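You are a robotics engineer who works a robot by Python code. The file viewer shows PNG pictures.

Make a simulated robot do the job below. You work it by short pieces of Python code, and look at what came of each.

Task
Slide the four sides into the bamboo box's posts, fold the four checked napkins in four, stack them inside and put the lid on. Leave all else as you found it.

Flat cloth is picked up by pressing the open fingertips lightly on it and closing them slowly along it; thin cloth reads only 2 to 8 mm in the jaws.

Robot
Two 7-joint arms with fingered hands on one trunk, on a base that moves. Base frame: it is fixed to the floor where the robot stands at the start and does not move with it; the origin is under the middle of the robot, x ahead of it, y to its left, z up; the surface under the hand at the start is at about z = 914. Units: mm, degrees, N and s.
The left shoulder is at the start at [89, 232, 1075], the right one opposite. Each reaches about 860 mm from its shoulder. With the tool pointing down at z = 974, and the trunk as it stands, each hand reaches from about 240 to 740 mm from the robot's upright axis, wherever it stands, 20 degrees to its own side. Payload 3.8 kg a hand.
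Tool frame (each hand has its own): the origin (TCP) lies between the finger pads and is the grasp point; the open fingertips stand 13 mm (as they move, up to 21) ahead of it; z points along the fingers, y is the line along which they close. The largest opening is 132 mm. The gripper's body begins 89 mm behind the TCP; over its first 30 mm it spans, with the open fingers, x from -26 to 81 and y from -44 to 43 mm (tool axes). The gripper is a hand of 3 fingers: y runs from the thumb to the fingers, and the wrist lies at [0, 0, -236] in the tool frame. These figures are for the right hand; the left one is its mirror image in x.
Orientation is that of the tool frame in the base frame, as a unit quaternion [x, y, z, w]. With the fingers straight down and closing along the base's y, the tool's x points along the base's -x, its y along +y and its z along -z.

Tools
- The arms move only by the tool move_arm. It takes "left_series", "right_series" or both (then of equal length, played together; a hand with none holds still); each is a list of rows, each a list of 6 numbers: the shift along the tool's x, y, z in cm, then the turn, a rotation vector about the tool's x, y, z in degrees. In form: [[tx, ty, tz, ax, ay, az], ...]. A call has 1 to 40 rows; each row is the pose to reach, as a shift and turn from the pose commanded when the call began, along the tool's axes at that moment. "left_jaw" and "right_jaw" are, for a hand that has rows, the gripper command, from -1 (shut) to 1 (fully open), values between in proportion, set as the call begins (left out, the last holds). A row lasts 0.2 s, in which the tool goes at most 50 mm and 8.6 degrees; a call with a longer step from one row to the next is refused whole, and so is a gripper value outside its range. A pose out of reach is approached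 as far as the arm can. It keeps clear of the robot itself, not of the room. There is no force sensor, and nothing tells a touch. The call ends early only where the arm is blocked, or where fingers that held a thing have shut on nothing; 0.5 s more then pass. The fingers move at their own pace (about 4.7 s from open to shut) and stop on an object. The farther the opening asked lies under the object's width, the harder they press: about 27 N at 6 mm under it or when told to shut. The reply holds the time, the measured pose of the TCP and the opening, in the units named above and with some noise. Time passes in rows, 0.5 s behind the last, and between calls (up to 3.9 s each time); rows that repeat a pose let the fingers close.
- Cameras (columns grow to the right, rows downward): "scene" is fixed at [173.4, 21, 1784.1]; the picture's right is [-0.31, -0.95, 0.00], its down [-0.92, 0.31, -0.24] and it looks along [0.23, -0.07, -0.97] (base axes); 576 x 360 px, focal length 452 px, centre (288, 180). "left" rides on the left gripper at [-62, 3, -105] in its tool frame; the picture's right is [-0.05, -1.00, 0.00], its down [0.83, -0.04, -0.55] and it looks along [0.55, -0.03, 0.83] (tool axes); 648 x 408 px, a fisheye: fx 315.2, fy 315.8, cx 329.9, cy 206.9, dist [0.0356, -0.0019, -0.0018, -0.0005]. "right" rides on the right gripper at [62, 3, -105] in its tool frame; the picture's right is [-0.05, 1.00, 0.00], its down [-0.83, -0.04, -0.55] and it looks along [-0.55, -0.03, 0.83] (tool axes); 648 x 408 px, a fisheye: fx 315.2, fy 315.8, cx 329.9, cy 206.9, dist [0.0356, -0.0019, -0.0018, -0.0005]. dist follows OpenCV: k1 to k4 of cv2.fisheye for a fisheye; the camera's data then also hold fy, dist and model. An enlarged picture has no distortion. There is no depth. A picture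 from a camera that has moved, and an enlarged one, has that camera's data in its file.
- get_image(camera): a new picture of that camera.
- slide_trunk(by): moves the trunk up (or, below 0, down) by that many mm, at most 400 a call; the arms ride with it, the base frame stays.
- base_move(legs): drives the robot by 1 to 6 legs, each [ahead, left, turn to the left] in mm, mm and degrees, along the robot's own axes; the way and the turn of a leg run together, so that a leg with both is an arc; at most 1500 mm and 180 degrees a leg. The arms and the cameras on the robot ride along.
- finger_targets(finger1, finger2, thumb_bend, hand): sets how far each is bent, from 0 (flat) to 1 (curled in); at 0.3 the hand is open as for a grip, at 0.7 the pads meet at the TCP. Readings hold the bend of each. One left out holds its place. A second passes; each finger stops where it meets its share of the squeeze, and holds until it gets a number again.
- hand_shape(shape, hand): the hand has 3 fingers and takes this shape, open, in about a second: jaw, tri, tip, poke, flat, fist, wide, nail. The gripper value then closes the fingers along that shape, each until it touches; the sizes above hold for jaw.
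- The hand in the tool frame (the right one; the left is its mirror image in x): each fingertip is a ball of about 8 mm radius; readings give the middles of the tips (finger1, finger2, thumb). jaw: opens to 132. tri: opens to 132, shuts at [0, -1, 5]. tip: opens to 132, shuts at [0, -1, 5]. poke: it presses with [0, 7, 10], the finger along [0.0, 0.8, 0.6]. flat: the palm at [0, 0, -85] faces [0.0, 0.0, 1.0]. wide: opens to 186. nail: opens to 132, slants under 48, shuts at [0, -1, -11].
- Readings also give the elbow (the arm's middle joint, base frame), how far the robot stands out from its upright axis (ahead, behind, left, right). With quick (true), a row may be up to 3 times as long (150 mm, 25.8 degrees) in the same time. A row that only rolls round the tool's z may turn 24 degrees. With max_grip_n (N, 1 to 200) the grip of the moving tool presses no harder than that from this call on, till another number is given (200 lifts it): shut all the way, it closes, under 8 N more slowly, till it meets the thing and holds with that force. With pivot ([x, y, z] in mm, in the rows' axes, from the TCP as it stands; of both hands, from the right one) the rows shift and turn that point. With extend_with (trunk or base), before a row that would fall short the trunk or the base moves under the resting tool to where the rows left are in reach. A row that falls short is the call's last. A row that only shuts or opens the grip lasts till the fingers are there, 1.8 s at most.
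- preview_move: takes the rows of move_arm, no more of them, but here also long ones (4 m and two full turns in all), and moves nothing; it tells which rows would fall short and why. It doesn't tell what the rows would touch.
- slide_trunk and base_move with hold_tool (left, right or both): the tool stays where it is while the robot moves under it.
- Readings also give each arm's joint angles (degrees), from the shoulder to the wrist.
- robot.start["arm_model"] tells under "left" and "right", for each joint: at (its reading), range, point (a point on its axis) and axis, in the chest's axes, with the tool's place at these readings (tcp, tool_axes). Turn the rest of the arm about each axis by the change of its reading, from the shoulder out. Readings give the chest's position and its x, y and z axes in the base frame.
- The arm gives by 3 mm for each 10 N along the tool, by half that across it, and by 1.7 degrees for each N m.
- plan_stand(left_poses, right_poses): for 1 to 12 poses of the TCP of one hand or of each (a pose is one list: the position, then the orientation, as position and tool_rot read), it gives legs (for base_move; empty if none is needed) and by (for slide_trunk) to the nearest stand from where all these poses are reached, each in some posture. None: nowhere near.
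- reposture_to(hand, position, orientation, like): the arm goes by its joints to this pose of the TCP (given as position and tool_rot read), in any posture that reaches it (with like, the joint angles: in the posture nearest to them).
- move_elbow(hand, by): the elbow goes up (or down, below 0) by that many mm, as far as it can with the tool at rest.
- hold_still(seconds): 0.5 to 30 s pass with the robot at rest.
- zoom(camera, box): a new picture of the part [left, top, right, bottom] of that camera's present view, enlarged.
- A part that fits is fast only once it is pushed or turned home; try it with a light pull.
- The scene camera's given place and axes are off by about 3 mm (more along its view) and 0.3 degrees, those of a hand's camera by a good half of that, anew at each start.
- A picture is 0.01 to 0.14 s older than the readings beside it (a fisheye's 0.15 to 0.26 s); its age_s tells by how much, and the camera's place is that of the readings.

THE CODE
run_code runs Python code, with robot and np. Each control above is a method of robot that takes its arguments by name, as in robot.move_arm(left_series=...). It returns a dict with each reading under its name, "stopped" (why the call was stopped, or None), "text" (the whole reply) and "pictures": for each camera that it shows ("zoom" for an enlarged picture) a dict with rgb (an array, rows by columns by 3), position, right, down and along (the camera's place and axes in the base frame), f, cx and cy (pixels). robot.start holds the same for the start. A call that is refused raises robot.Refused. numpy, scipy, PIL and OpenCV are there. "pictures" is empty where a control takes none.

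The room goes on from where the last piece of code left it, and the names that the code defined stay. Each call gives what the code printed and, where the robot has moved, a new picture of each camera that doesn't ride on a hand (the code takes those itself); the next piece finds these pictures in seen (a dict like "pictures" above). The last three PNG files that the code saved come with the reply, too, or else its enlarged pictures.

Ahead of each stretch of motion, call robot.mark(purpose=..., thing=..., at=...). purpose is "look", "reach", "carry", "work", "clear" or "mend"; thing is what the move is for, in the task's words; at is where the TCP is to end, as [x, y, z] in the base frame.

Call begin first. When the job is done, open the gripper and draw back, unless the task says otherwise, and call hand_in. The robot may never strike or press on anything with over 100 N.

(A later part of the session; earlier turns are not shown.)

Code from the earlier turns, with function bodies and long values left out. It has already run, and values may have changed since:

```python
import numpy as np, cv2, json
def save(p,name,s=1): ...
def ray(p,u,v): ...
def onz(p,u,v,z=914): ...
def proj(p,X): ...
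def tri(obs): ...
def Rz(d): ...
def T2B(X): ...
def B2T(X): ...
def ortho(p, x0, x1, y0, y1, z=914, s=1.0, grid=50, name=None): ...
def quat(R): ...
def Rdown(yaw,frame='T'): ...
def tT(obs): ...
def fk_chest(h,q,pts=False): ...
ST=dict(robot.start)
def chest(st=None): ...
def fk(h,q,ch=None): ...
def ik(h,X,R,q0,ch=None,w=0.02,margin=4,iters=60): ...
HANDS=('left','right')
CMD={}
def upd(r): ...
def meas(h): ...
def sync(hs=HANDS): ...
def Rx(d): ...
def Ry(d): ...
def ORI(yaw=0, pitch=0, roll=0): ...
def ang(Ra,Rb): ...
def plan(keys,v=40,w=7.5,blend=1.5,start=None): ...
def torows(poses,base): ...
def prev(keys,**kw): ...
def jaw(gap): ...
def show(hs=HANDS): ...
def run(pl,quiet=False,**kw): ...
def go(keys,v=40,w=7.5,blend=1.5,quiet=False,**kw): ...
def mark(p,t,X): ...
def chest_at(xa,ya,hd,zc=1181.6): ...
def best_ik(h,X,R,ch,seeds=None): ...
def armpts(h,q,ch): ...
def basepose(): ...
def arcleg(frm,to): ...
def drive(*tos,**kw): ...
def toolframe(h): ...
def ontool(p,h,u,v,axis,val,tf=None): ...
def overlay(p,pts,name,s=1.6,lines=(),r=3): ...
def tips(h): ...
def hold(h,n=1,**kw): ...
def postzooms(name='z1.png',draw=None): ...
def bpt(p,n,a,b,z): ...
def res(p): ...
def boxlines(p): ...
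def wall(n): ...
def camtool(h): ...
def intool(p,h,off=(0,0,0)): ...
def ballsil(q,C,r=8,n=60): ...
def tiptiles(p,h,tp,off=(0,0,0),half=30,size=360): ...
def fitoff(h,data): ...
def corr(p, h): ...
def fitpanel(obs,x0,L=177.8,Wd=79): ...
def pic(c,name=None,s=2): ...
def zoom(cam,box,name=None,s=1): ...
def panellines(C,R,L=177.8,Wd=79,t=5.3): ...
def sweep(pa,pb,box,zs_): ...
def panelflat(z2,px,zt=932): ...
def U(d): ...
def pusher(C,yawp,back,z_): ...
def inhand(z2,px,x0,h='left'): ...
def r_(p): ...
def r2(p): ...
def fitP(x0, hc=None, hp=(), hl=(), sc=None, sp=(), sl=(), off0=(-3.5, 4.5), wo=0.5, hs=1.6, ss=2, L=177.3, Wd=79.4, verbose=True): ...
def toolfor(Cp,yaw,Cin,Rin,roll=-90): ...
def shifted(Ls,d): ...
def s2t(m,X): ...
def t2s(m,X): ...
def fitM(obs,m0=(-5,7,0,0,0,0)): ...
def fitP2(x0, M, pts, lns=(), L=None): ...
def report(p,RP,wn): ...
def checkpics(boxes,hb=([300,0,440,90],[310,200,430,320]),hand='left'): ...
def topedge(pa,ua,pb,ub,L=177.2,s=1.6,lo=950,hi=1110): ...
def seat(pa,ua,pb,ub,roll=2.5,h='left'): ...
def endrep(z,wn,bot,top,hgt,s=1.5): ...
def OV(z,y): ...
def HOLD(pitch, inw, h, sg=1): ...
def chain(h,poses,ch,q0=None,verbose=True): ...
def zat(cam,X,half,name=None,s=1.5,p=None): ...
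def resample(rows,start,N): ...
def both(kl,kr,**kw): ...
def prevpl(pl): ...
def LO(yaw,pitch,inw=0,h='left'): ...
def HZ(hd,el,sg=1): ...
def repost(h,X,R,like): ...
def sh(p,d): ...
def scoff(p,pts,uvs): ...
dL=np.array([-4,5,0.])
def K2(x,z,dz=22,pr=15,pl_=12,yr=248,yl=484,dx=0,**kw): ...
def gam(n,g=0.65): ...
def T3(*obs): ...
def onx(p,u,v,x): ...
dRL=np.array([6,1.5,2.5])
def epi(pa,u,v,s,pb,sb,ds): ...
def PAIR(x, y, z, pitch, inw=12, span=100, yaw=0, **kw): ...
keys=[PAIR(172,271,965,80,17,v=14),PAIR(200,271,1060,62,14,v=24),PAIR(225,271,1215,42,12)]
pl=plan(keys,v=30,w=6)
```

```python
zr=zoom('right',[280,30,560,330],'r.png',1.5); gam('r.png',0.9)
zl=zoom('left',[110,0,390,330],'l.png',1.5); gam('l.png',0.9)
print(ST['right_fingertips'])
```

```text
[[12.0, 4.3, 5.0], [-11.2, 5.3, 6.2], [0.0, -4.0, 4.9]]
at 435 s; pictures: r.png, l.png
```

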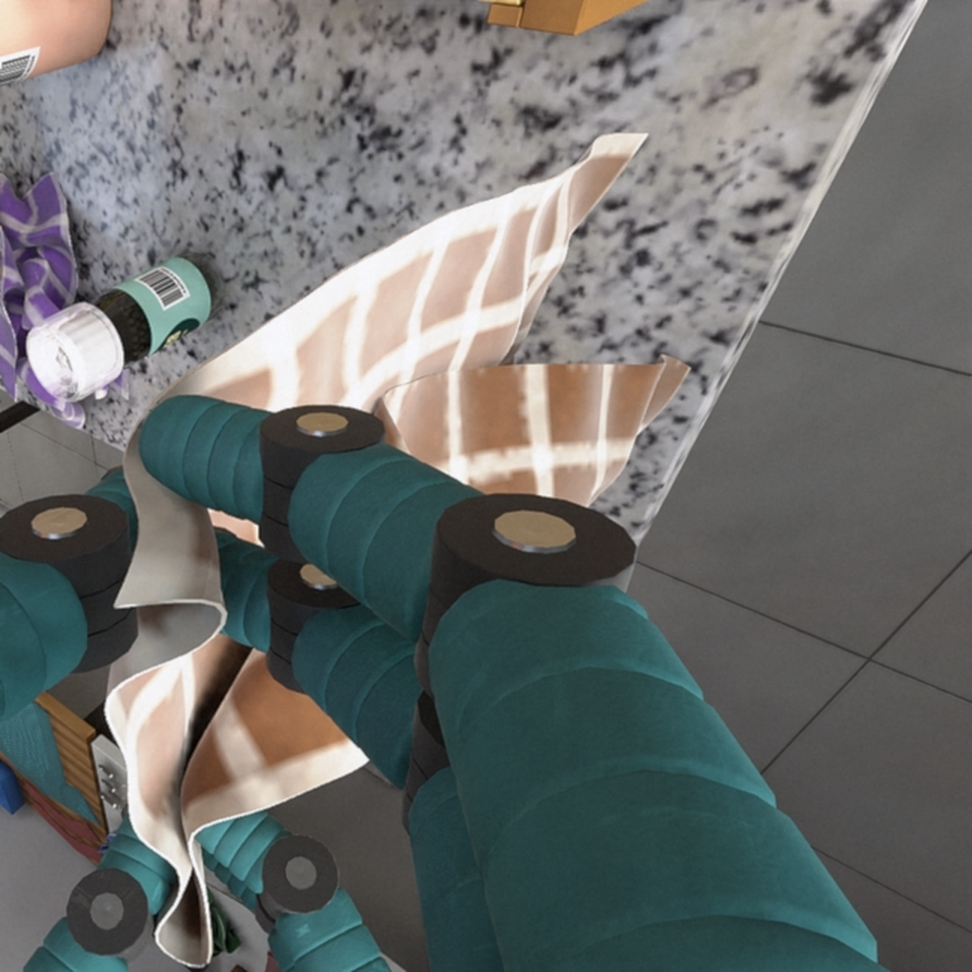

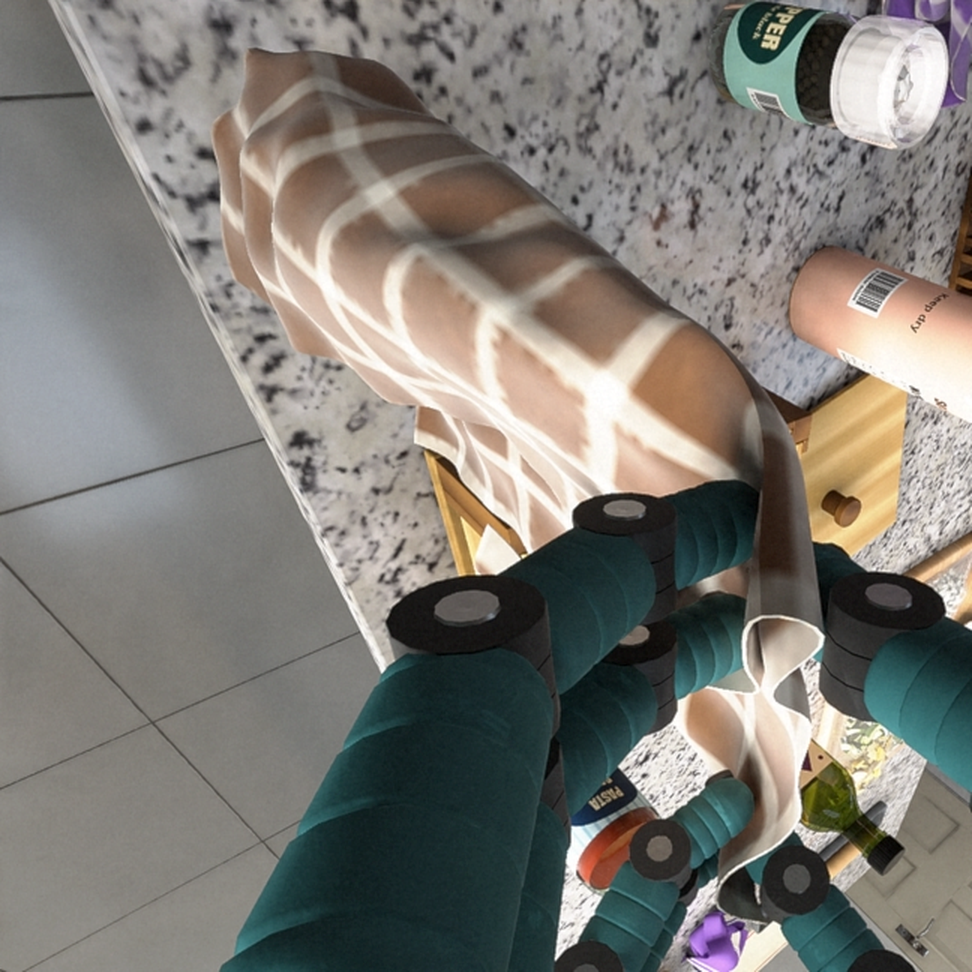

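```python
keys=[PAIR(172,292,1175,42),PAIR(168,295,1120,42),PAIR(250,295,1055,45,v=22),PAIR(315,295,1010,50,v=20),PAIR(352,295,988,54,v=16)]
pl=plan(keys,v=28,w=6)
if prevpl(pl):
    mark('mend','brown napkin',(352,245,988)); r=run(pl)
```

```text
18 rows: every row is in reach
left T [345.9 343.3 986.2] err [-0.1 -0.2  0.7] aerr 0.2 gap 0.0 q [  92   28  -86   43   67  -29 -133] elb [-103.  527. 1176.]
right T [351.  244.6 988.7] err [-1.  -0.4  0.7] aerr 0.3 gap 0.0 q [  98   12 -106   22   98  -25 -145] elb [-110.   90. 1177.]
at 439 s; pictures: scene
```

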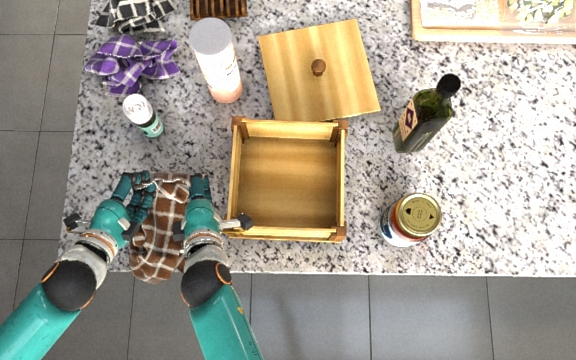

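```python
zs=zat('scene',(240,300,920),75,'z.png',1.7); gam('z.png',0.75)
pL=pic('left','l.png',1.5); gam('l.png',0.75); pr=pic('right','r.png',1.5); gam('r.png',0.75)
```

```text
at 439 s; pictures: z.png, l.png, r.png
```

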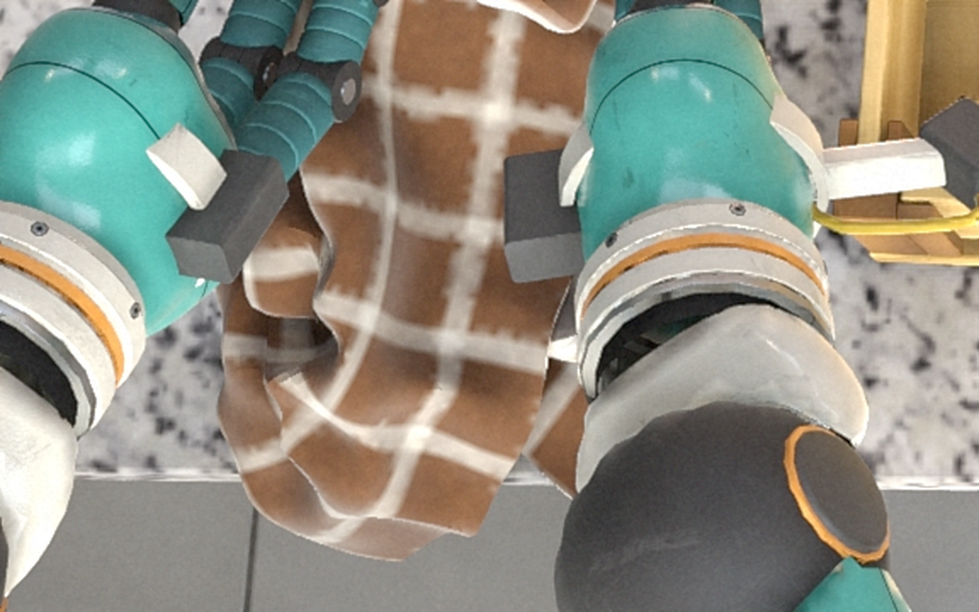

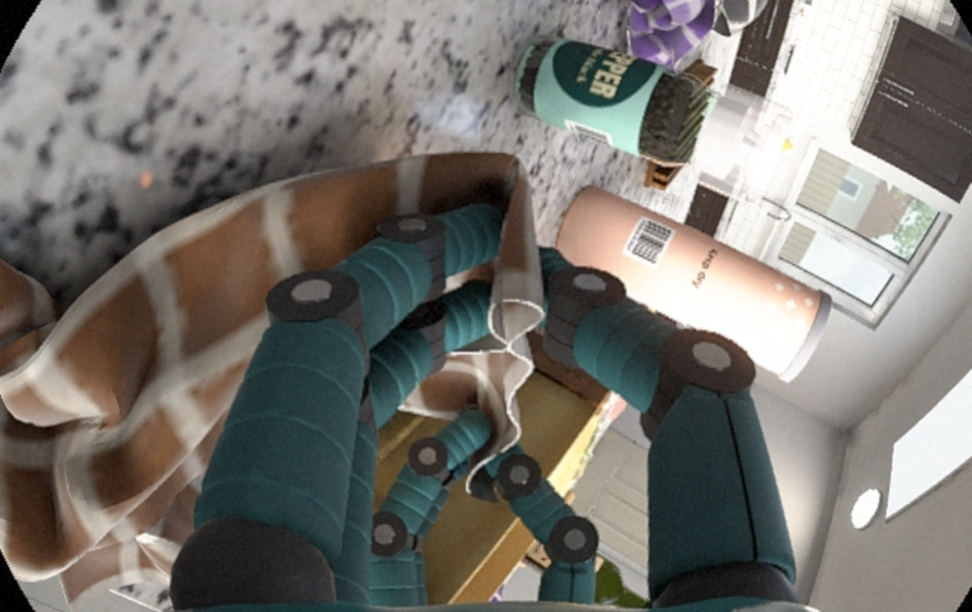

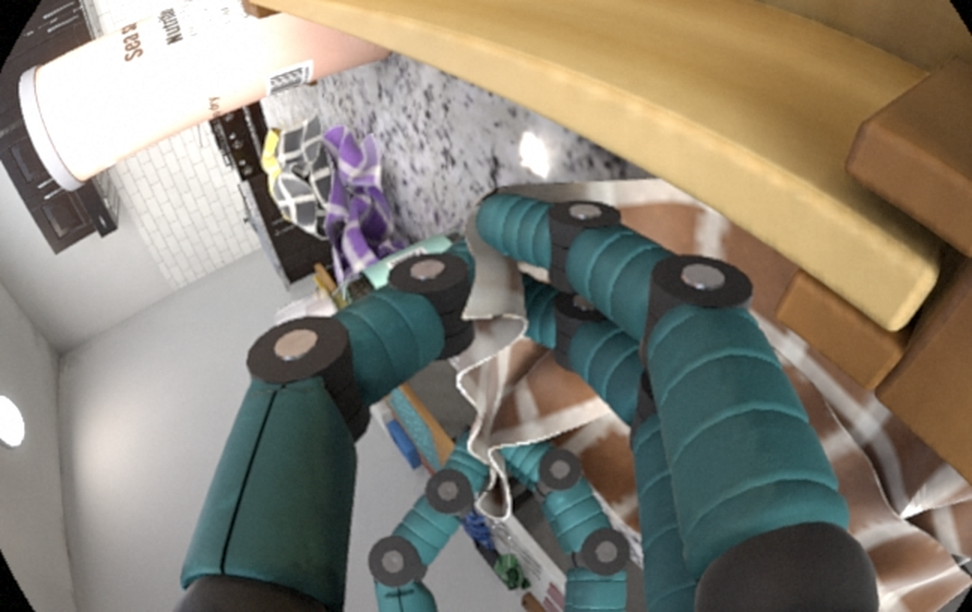

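```python
Xl,Rl=CMD['left']
keys=[dict(left=(Xl+np.array([-3,2,-2]),Rl),n=4),dict(left=((312,355,1015),HOLD(45,15,'left')),v=16),dict(left=((180,350,1020),HOLD(60,20,'left'))),dict(left=((105,315,950),HOLD(75,22,'left')))]
pl=plan(keys,v=32,w=6)
if prevpl(pl):
    mark('reach','brown napkin',(105,315,950)); r=run(pl,left_jaw=jaw(48))
```

```text
16 rows: every row is in reach
left T [104.7 314.9 950.1] err [-0.3 -0.1  0.1] aerr 0.5 gap 48.0 q [ 62  50 -76 115 -18 -55 -80] elb [-185.  685. 1074.]
at 444 s; pictures: scene
```

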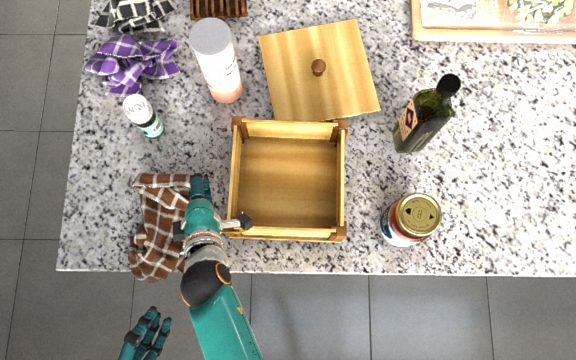

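```python
pL=pic('left','l0.png',1.5); gam('l0.png',0.75)
zl=zat('left',(190,270,915),110,'l.png',1.5); gam('l.png',0.7)
zs=zat('scene',(270,300,920),85,'z.png',1.7); gam('z.png',0.75)
```

```text
at 444 s; pictures: l0.png, l.png, z.png
```

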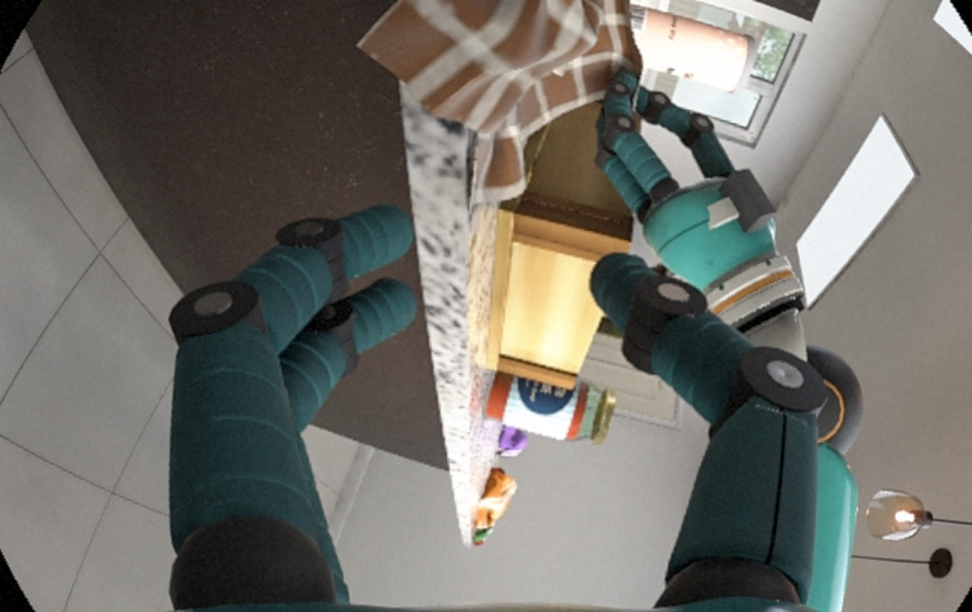

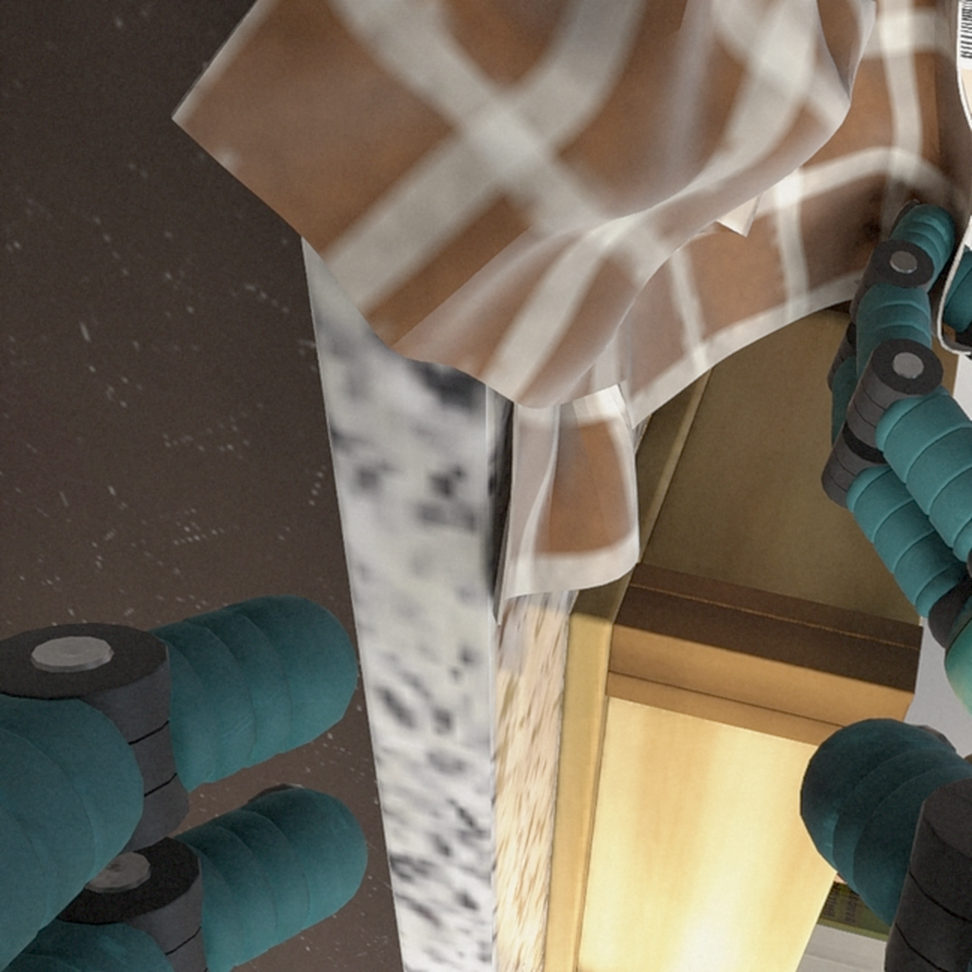

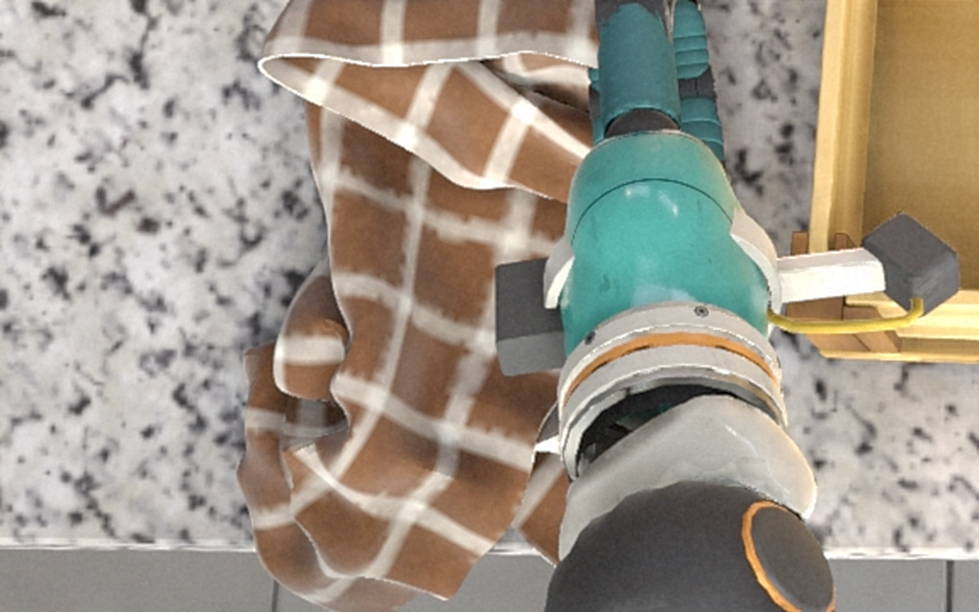

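```python
zsL=sh(zs,dL)
print('cam',B2T(zl['position']))
print('edge line'); 
for u,v in [(490,400),(495,700),(497,950)]: print(onx(zl,u/1.5,v/1.5,184).round(1))
print('scene end edge',[B2T(onz(zsL,u/1.7,v/1.7,917)).round(1) for u,v in [(515,528),(555,565)]])
print('corner'); epi(zl,500,622,1.5,zsL,1.7,range(200,260,10))
print('end edge start'); epi(zl,515,408,1.5,zsL,1.7,range(190,240,10))
print('crest right end'); epi(zl,637,560,1.5,zsL,1.7,range(220,290,10))
print('crest left'); epi(zl,618,390,1.5,zsL,1.7,range(200,270,10))
print('D?'); epi(zl,748,235,1.5,zsL,1.7,range(240,340,15))
zr=zoom('right',[400,150,648,408],'r.png',1.5); gam('r.png',0.7)
```

```text
cam [ 29.2 415.2 964.4]
edge line
[184.  304.  914.8]
[184.  235.5 915.7]
[184.  134.3 916.5]
scene end edge [array([193.7, 292.3, 917. ]), array([182. , 278.5, 917. ])]
corner
    [166. 276. 922.] [557. 615.]
    [173. 269. 920.] [581. 593.]
    [180. 262. 918.] [605. 572.]
    [187. 255. 916.] [629. 551.]
    [193. 248. 914.] [653. 530.]
    [200. 241. 912.] [676. 510.]
end edge start
    [179. 307. 920.] [464. 573.]
    [187. 301. 918.] [485. 548.]
    [195. 296. 916.] [506. 524.]
    [203. 290. 913.] [526. 501.]
    [211. 284. 911.] [547. 477.]
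crest right end
    [194. 271. 939.] [565. 526.]
    [201. 265. 938.] [587. 502.]
    [208. 258. 937.] [610. 479.]
    [216. 251. 936.] [632. 456.]
    [223. 245. 935.] [655. 433.]
    [231. 238. 934.] [677. 410.]
    [238. 232. 933.] [699. 388.]
crest left
    [193. 304. 933.] [465. 528.]
    [201. 299. 932.] [485. 503.]
    [209. 293. 930.] [505. 478.]
    [217. 288. 928.] [525. 453.]
    [225. 282. 927.] [545. 428.]
    [234. 277. 925.] [565. 403.]
    [242. 271. 924.] [584. 379.]
D?
    [242. 306. 944.] [461. 370.]
    [256. 300. 943.] [486. 329.]
    [269. 293. 942.] [511. 289.]
    [282. 286. 941.] [535. 249.]
    [295. 279. 939.] [560. 209.]
    [309. 272. 938.] [584. 170.]
    [322. 266. 937.] [607. 132.]
at 444 s; pictures: r.png
```

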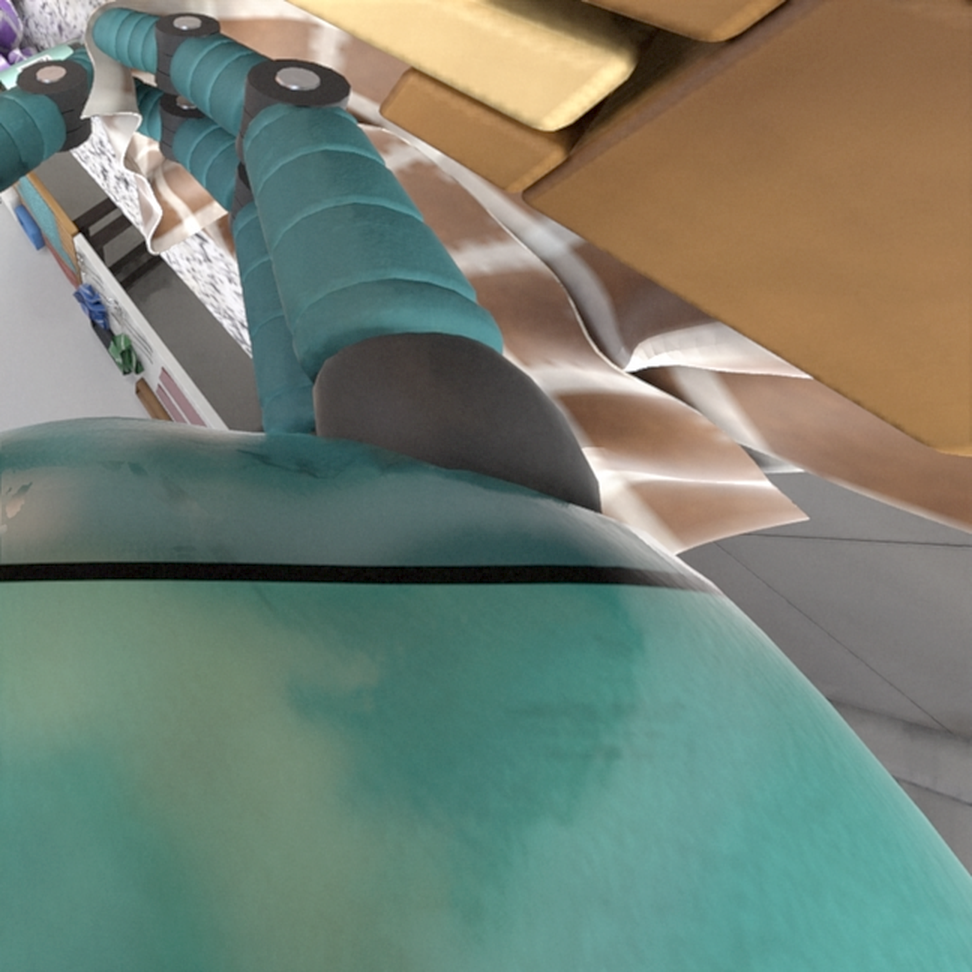

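```python
G=HOLD(80,4,'left')
keys=[dict(left=((135,276,912),G)),dict(left=((191,272,908),G),v=18),dict(left=((191,272,884.3),G),v=8),dict(left=((191,272,884.3),G),n=1),dict(left=((166,272,884.3),G),v=7)]
pl=plan(keys,v=25,w=6,blend=1)
if prevpl(pl):
    mark('reach','brown napkin',(166,272,885)); r=run(pl,left_jaw=jaw(64)); print(tips('left'))
```

```text
15 rows: every row is in reach
left T [166.5 272.3 884.7] err [0.5 0.3 0.4] aerr 0.5 gap 63.4 q [ 61  25 -78  85 -26 -69 -78] elb [-163.  559. 1013.]
[array([165.9, 283.8, 844.8]), array([163.4, 259.9, 844.8]), array([178. , 271.6, 924.2])]
at 447 s; pictures: scene
```

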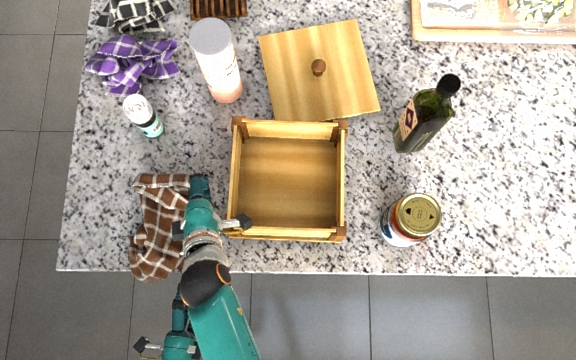

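```python
zl=zoom('left',[260,40,520,300],'l.png',1.5); gam('l.png',0.65)
for x in (150,160,170,184): print(x,(proj(zl,T2B((x,270,915)))*1.5).round())
```

```text
150 [491. 717.]
160 [489. 663.]
170 [486. 616.]
184 [484. 559.]
at 447 s; pictures: l.png
```

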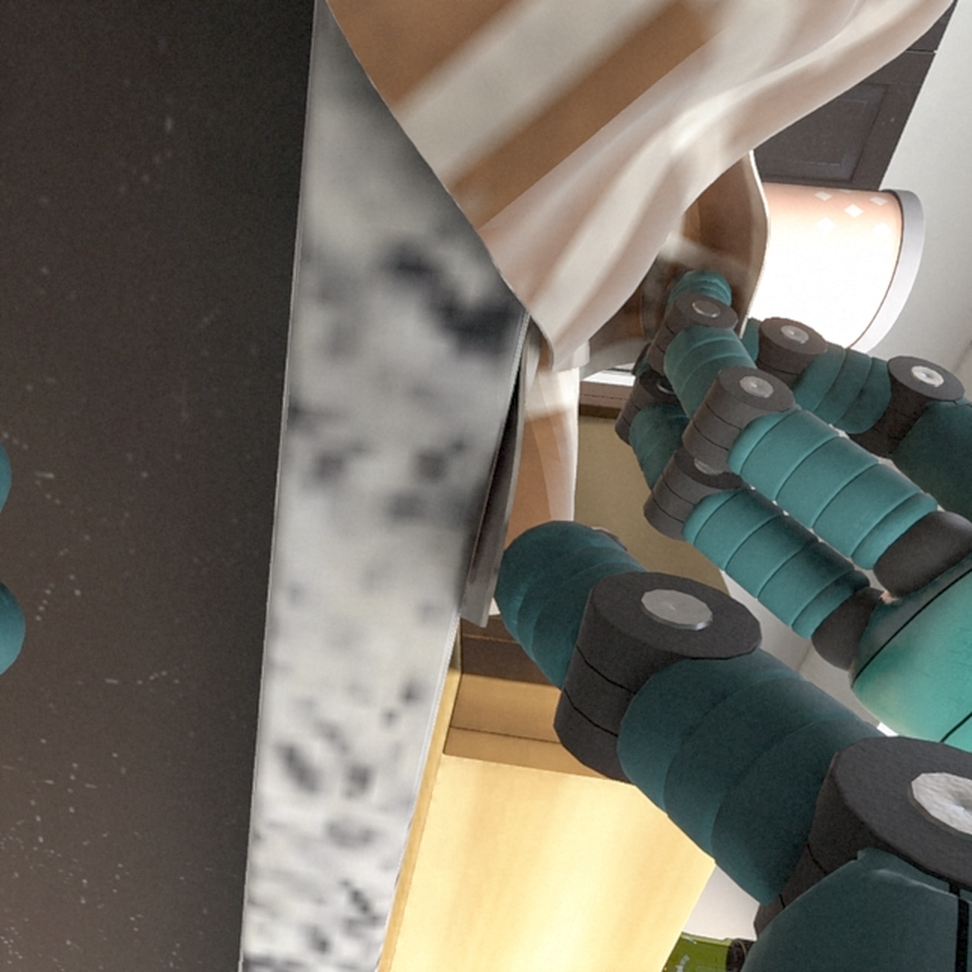

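```python
mark('mend','brown napkin',(165,271,883))
keys=[dict(left=((170,271,897),G),v=12),dict(left=((191,271,897),G),v=14),dict(left=((191,271,881.5),G),v=8)]
r=go(keys,blend=1); print(tips('left'),ST['left_fingertips'])
r=go([dict(left=((167,271,881.5),G),v=6)],blend=1); print(tips('left'))
```

```text
left T [191.4 270.5 882.6] err [ 0.4 -0.5  1.1] aerr 0.6 gap 64.2 q [ 62  23 -78  79 -26 -65 -76] elb [-158.  547. 1016.]
[array([190.8, 281.9, 842.7]), array([188.2, 258.1, 842.8]), array([202.1, 270.4, 923.3])] [[-11.9, 39.4, 5.2], [12.1, 39.8, 4.6], [-0.1, -41.9, 3.7]]
left T [167.4 270.9 881.6] err [ 0.4 -0.1  0.1] aerr 0.2 gap 63.4 q [ 61  24 -78  84 -27 -69 -78] elb [-164.  556. 1010.]
[array([166.7, 282.5, 841.8]), array([164.4, 258.6, 841.7]), array([178. , 270.3, 921.5])]
at 450 s; pictures: scene
```

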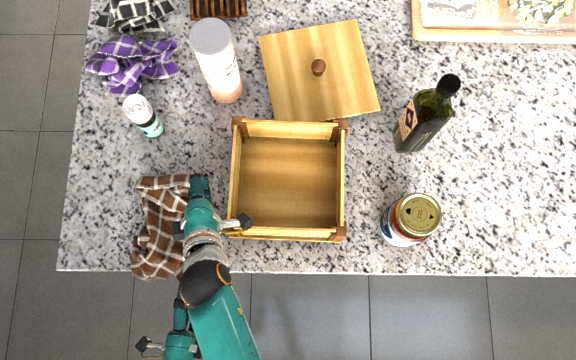

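```python
zl=zoom('left',[260,40,520,300],'l.png',1.5); gam('l.png',0.65)
for x in (150,160,170,184): print(x,(proj(zl,T2B((x,270,915)))*1.5).round())
```

```text
150 [519. 718.]
160 [514. 664.]
170 [511. 616.]
184 [506. 559.]
at 450 s; pictures: l.png
```

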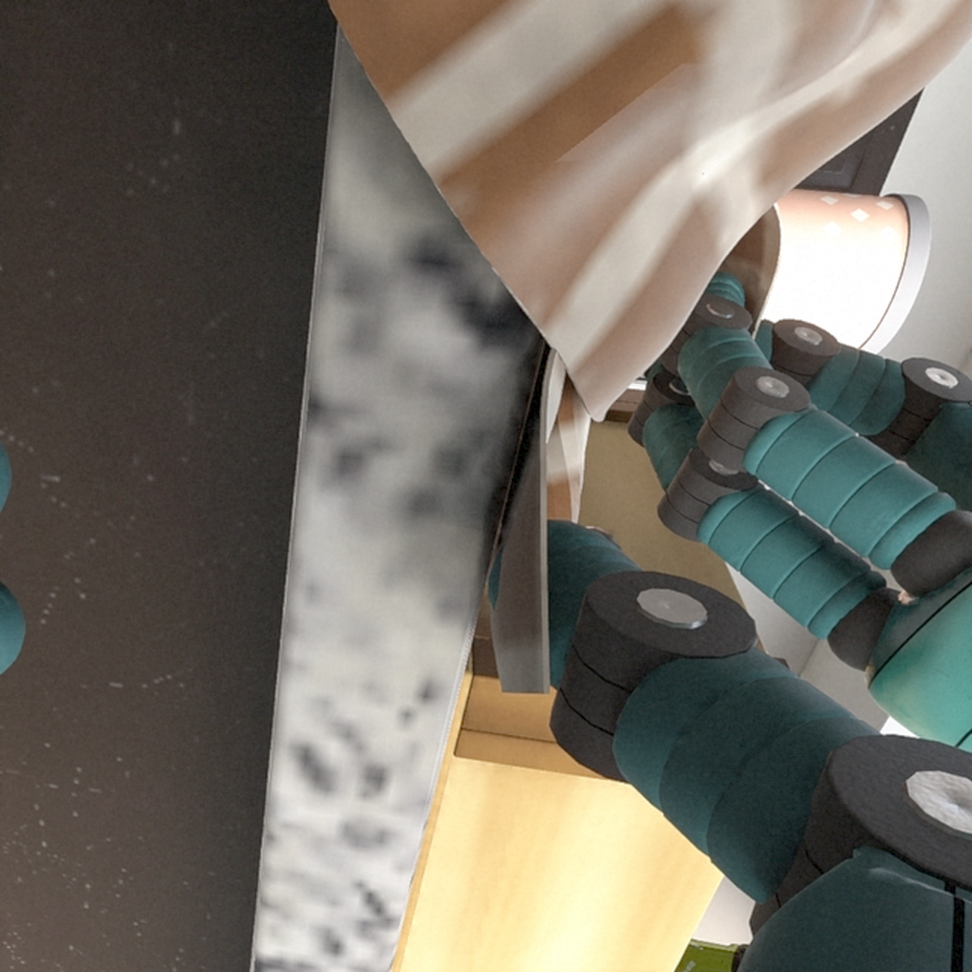

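```python
mark('reach','brown napkin',(167,271,918))
pl={'left':[(np.array([167,271,min(918,885.5+3.2*i)]),G) for i in range(13)]}
r=run(pl,left_jaw=-1,max_grip_n=15); print(ST['left_fingertips'])
```

```text
left T [166.8 270.8 918. ] err [-0.2 -0.2  0. ] aerr 0.1 gap 0.0 q [ 63  26 -76  90 -23 -72 -82] elb [-157.  565. 1024.]
[[-12.3, 6.3, 5.3], [11.8, 5.5, 6.6], [-0.3, -3.8, 5.2]]
at 453 s; pictures: scene
```

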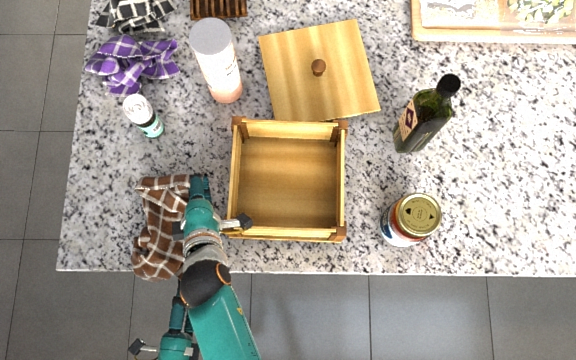

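```python
zl=zoom('left',[200,40,470,310],'l.png',1.5); gam('l.png',0.65)
```

```text
at 453 s; pictures: l.png
```

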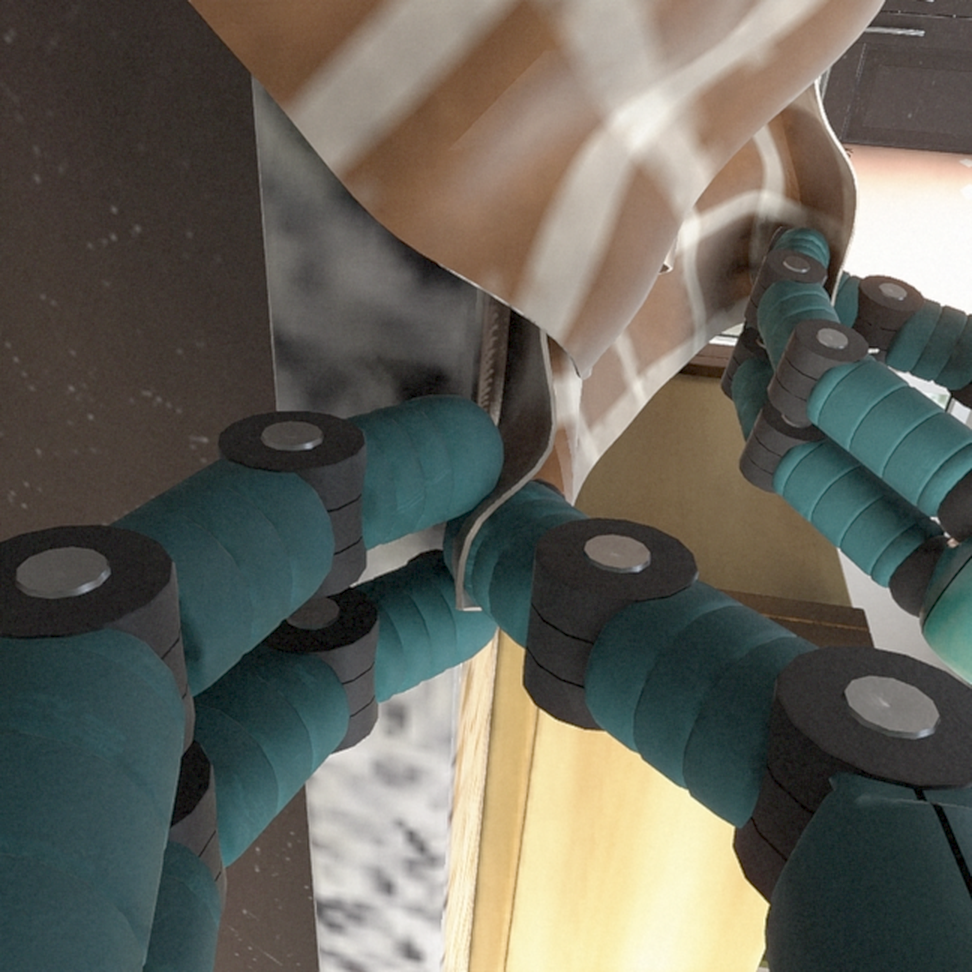

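```python
def HH(pitch,inw,yaw,h): return Ry(-pitch)@Rx((-1 if h=='left' else 1)*inw)@ORI(yaw)
keys=[dict(left=((160,285,950),HOLD(72,10,'left')),right=((340,245,1020),HH(50,14,80,'right')),v=14),
      dict(left=((158,335,1030),HOLD(60,18,'left')),right=((305,245,1100),HH(45,20,35,'right'))),
      dict(left=((158,400,1140),HOLD(48,26,'left')),right=((240,232,1180),HH(40,30,-30,'right'))),
      dict(left=((158,440,1213),HOLD(40,30,'left')),right=((164,220,1215),HH(40,40,-90,'right')))]
pl=plan(keys,v=28,w=8)
if prevpl(pl):
    mark('work','brown napkin',(164,220,1215)); r=run(pl); print(ST['left_fingertips'],ST['right_fingertips'])
```

```text
27 rows: every row is in reach
left T [ 157.7  440.  1213.3] err [-0.3 -0.   0.3] aerr 0.5 gap 0.0 q [  93   71  -57   89  101  -60 -149] elb [-203.  723. 1268.]
right T [ 163.7  219.9 1216.1] err [-0.3 -0.1  1.1] aerr 0.3 gap 0.0 q [ 126   58 -107   84  140  -31   17] elb [-191. -112. 1374.]
[[-12.7, 5.3, 6.0], [11.6, 2.4, 5.3], [0.2, -2.6, 5.3]] [[11.4, 3.9, 6.0], [-11.9, 4.1, 5.8], [0.2, -1.7, 4.2]]
at 459 s; pictures: scene
```

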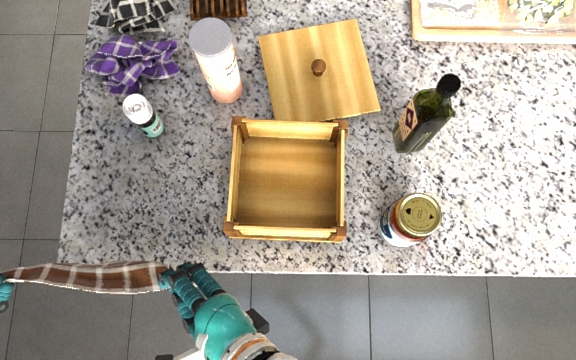

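```python
pL=pic('left','l.png',1.5); gam('l.png',0.75); pr=pic('right','r.png',1.5); gam('r.png',0.75)
zs=zoom('scene',[0,210,224,350],'z.png',1.7); gam('z.png',0.75)
print(ST['left_fingertips'],ST['right_fingertips'])
```

```text
[[-12.7, 5.3, 6.0], [11.6, 2.4, 5.3], [0.2, -2.6, 5.3]] [[11.4, 3.9, 6.0], [-11.9, 4.1, 5.8], [0.2, -1.7, 4.2]]
at 461 s; pictures: l.png, r.png, z.png
```

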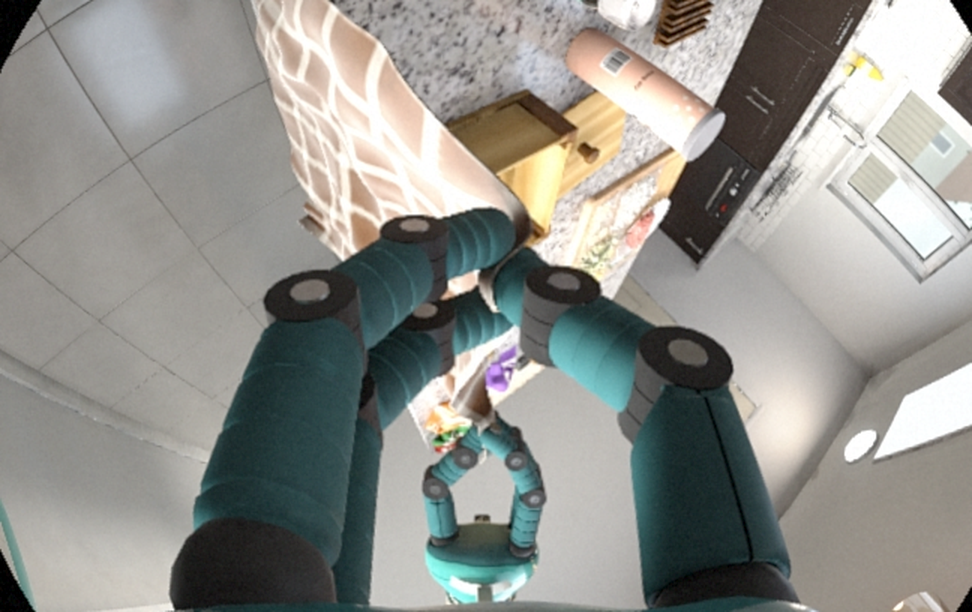

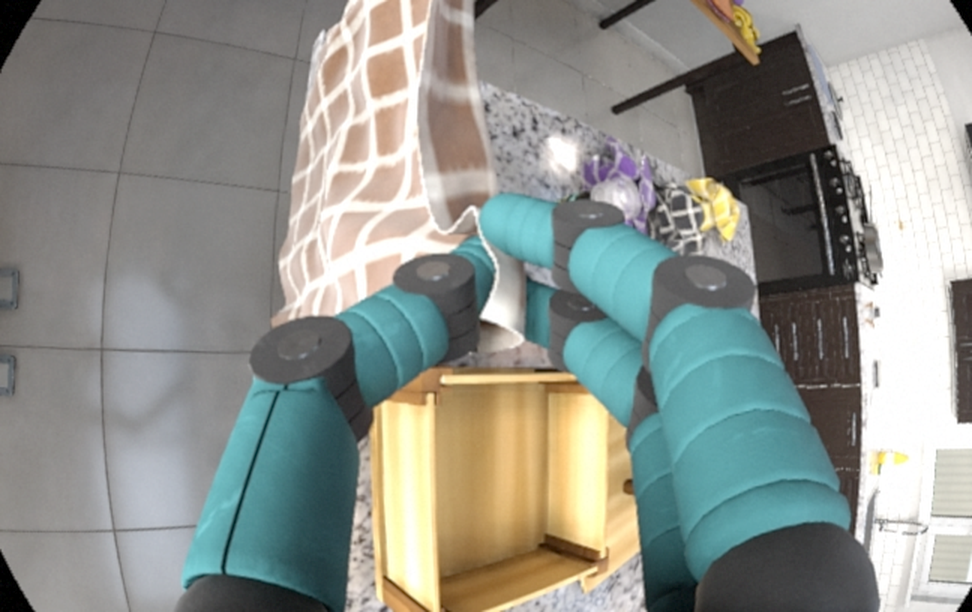

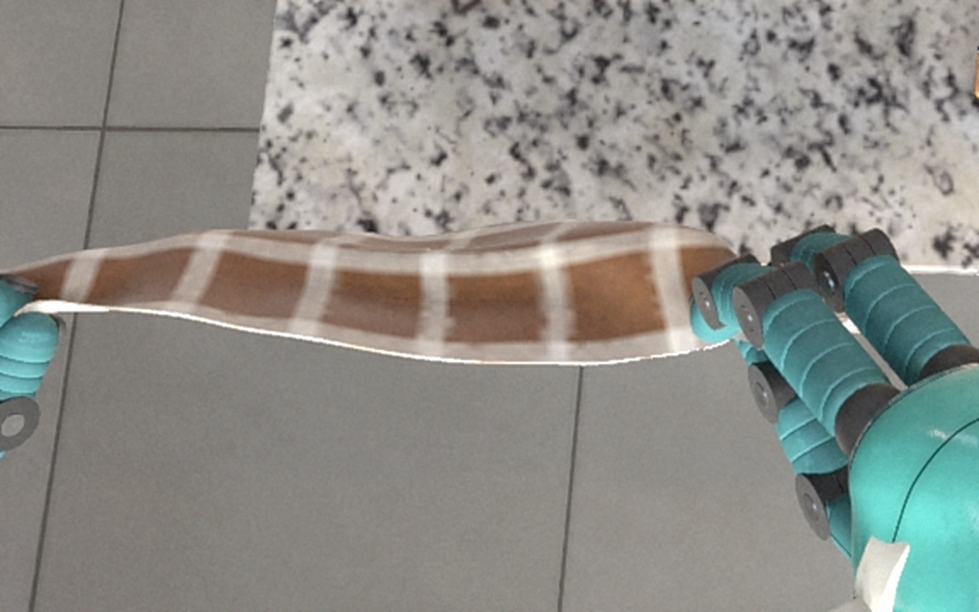

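```python
def PR2(cx,y,z,pitch,span=224,inl=24,inr=36,yl=90,yr=-90,**kw):
    # facing -y (left aisle); told coordinates
    return dict(left=(np.array([cx+span/2,y,z]),Rz(-90)@HH(pitch,inl,yl,'left')),right=(np.array([cx-span/2,y,z]),Rz(-90)@HH(pitch,inr,yr,'right')),**kw)
ch2=chest_at(280,1020,-90)
path=[PR2(340,410,1214,40,inl=30,inr=40),PR2(296,535,1190,30),PR2(296,535,1150,30),PR2(296,400,1075,38),PR2(296,335,1045,42),PR2(296,365,1025,40),PR2(296,420,985,38),PR2(296,495,935,35)]
for h in HANDS: chain(h,[k[h] for k in path],ch2)
```

```text
left [ 452.  410. 1214.] [  94.   71.  -57.   90.  101.  -61. -148.] 0.2
   left [ 408.  535. 1190.] [ 100.   76.  -59.  114.   99.  -69. -120.] 0.0
   left [ 408.  535. 1150.] [  95.   76.  -61.  118.   94.  -65. -119.] 0.1
   left [ 408.  400. 1075.] [  88.   63.  -67.   96.   81.  -51. -131.] 0.0
   left [ 408.  335. 1045.] [  86.   55.  -68.   82.   80.  -45. -141.] 0.3
   left [ 408.  365. 1025.] [  84.   58.  -69.   89.   77.  -45. -135.] 0.1
   left [408. 420. 985.] [  79.   63.  -70.  102.   69.  -44. -124.] 0.2
   left [408. 495. 935.] [  71.   67.  -71.  116.   57.  -45. -111.] 0.0
   right [ 228.  410. 1214.] [ 127.   62. -108.   88.  139.  -30.   18.] 0.0
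   right [ 184.  535. 1190.] [ 143.   76. -121.  113.  133.  -32.   34.] 0.0
   right [ 184.  535. 1150.] [ 141.   75. -124.  117.  130.  -25.   35.] 0.1
   right [ 184.  400. 1075.] [ 115.   62. -113.   93.  132.  -19.   17.] 0.0
   right [ 184.  335. 1045.] [ 103.   55. -102.   76.  134.  -21.    5.] 0.0
   right [ 184.  365. 1025.] [ 105.   57. -107.   84.  132.  -17.    9.] 0.1
   right [184. 420. 985.] [ 110.   59. -120.   97.  130.   -5.   16.] 0.0
   right [184. 495. 935.] [ 117.   56. -137.  111.  133.   12.   17.] 0.0
at 461 s; pictures: none, as the robot has not moved
```

```python
mark('carry','brown napkin',(238,405,1215))
r=drive((280,1020,-90))
print(ST['left_fingertips'],ST['right_fingertips'])
```

```text
stopped None base [ 273.7 1022.3  -89.9] chest [597.6, 893.4, 1182.5] out [650.0, 280.0, 530.0, 450.0]
left T [ 457.3  413.2 1213.4] err [0. 0. 0.] aerr 0.0 gap 0.0 q [  93   71  -57   89  101  -60 -149] elb [ 739.  775. 1268.]
right T [ 237.7  405.9 1215.7] err [0. 0. 0.] aerr 0.0 gap 0.0 q [ 126   58 -107   84  140  -31   17] elb [ -96.  758. 1374.]
[[-12.7, 5.3, 6.0], [11.6, 2.4, 5.3], [-0.3, -1.2, 4.0]] [[12.1, 5.2, 6.3], [-12.8, 3.6, 5.2], [0.2, -1.7, 4.2]]
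at 472 s; pictures: scene
```

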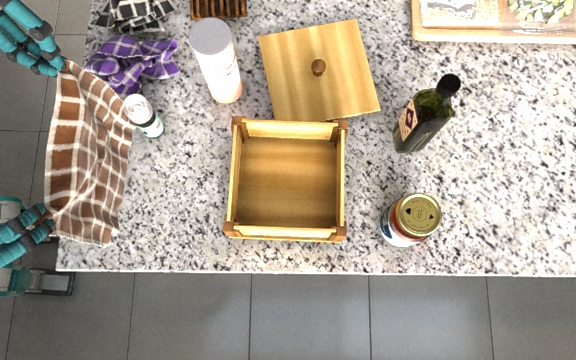

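```python
zs=zoom('scene',[0,30,200,260],'z0.png',1.7)
overlay(zs,tips('left')+tips('right'),'z.png',2.4); gam('z.png',0.8)
zl=zoom('left',[230,100,430,300],'l.png',1.2); gam('l.png',0.7)
print(zs['rgb'].shape)
```

```text
(360, 576, 3)
at 472 s; pictures: z0.png, z.png, l.png
```

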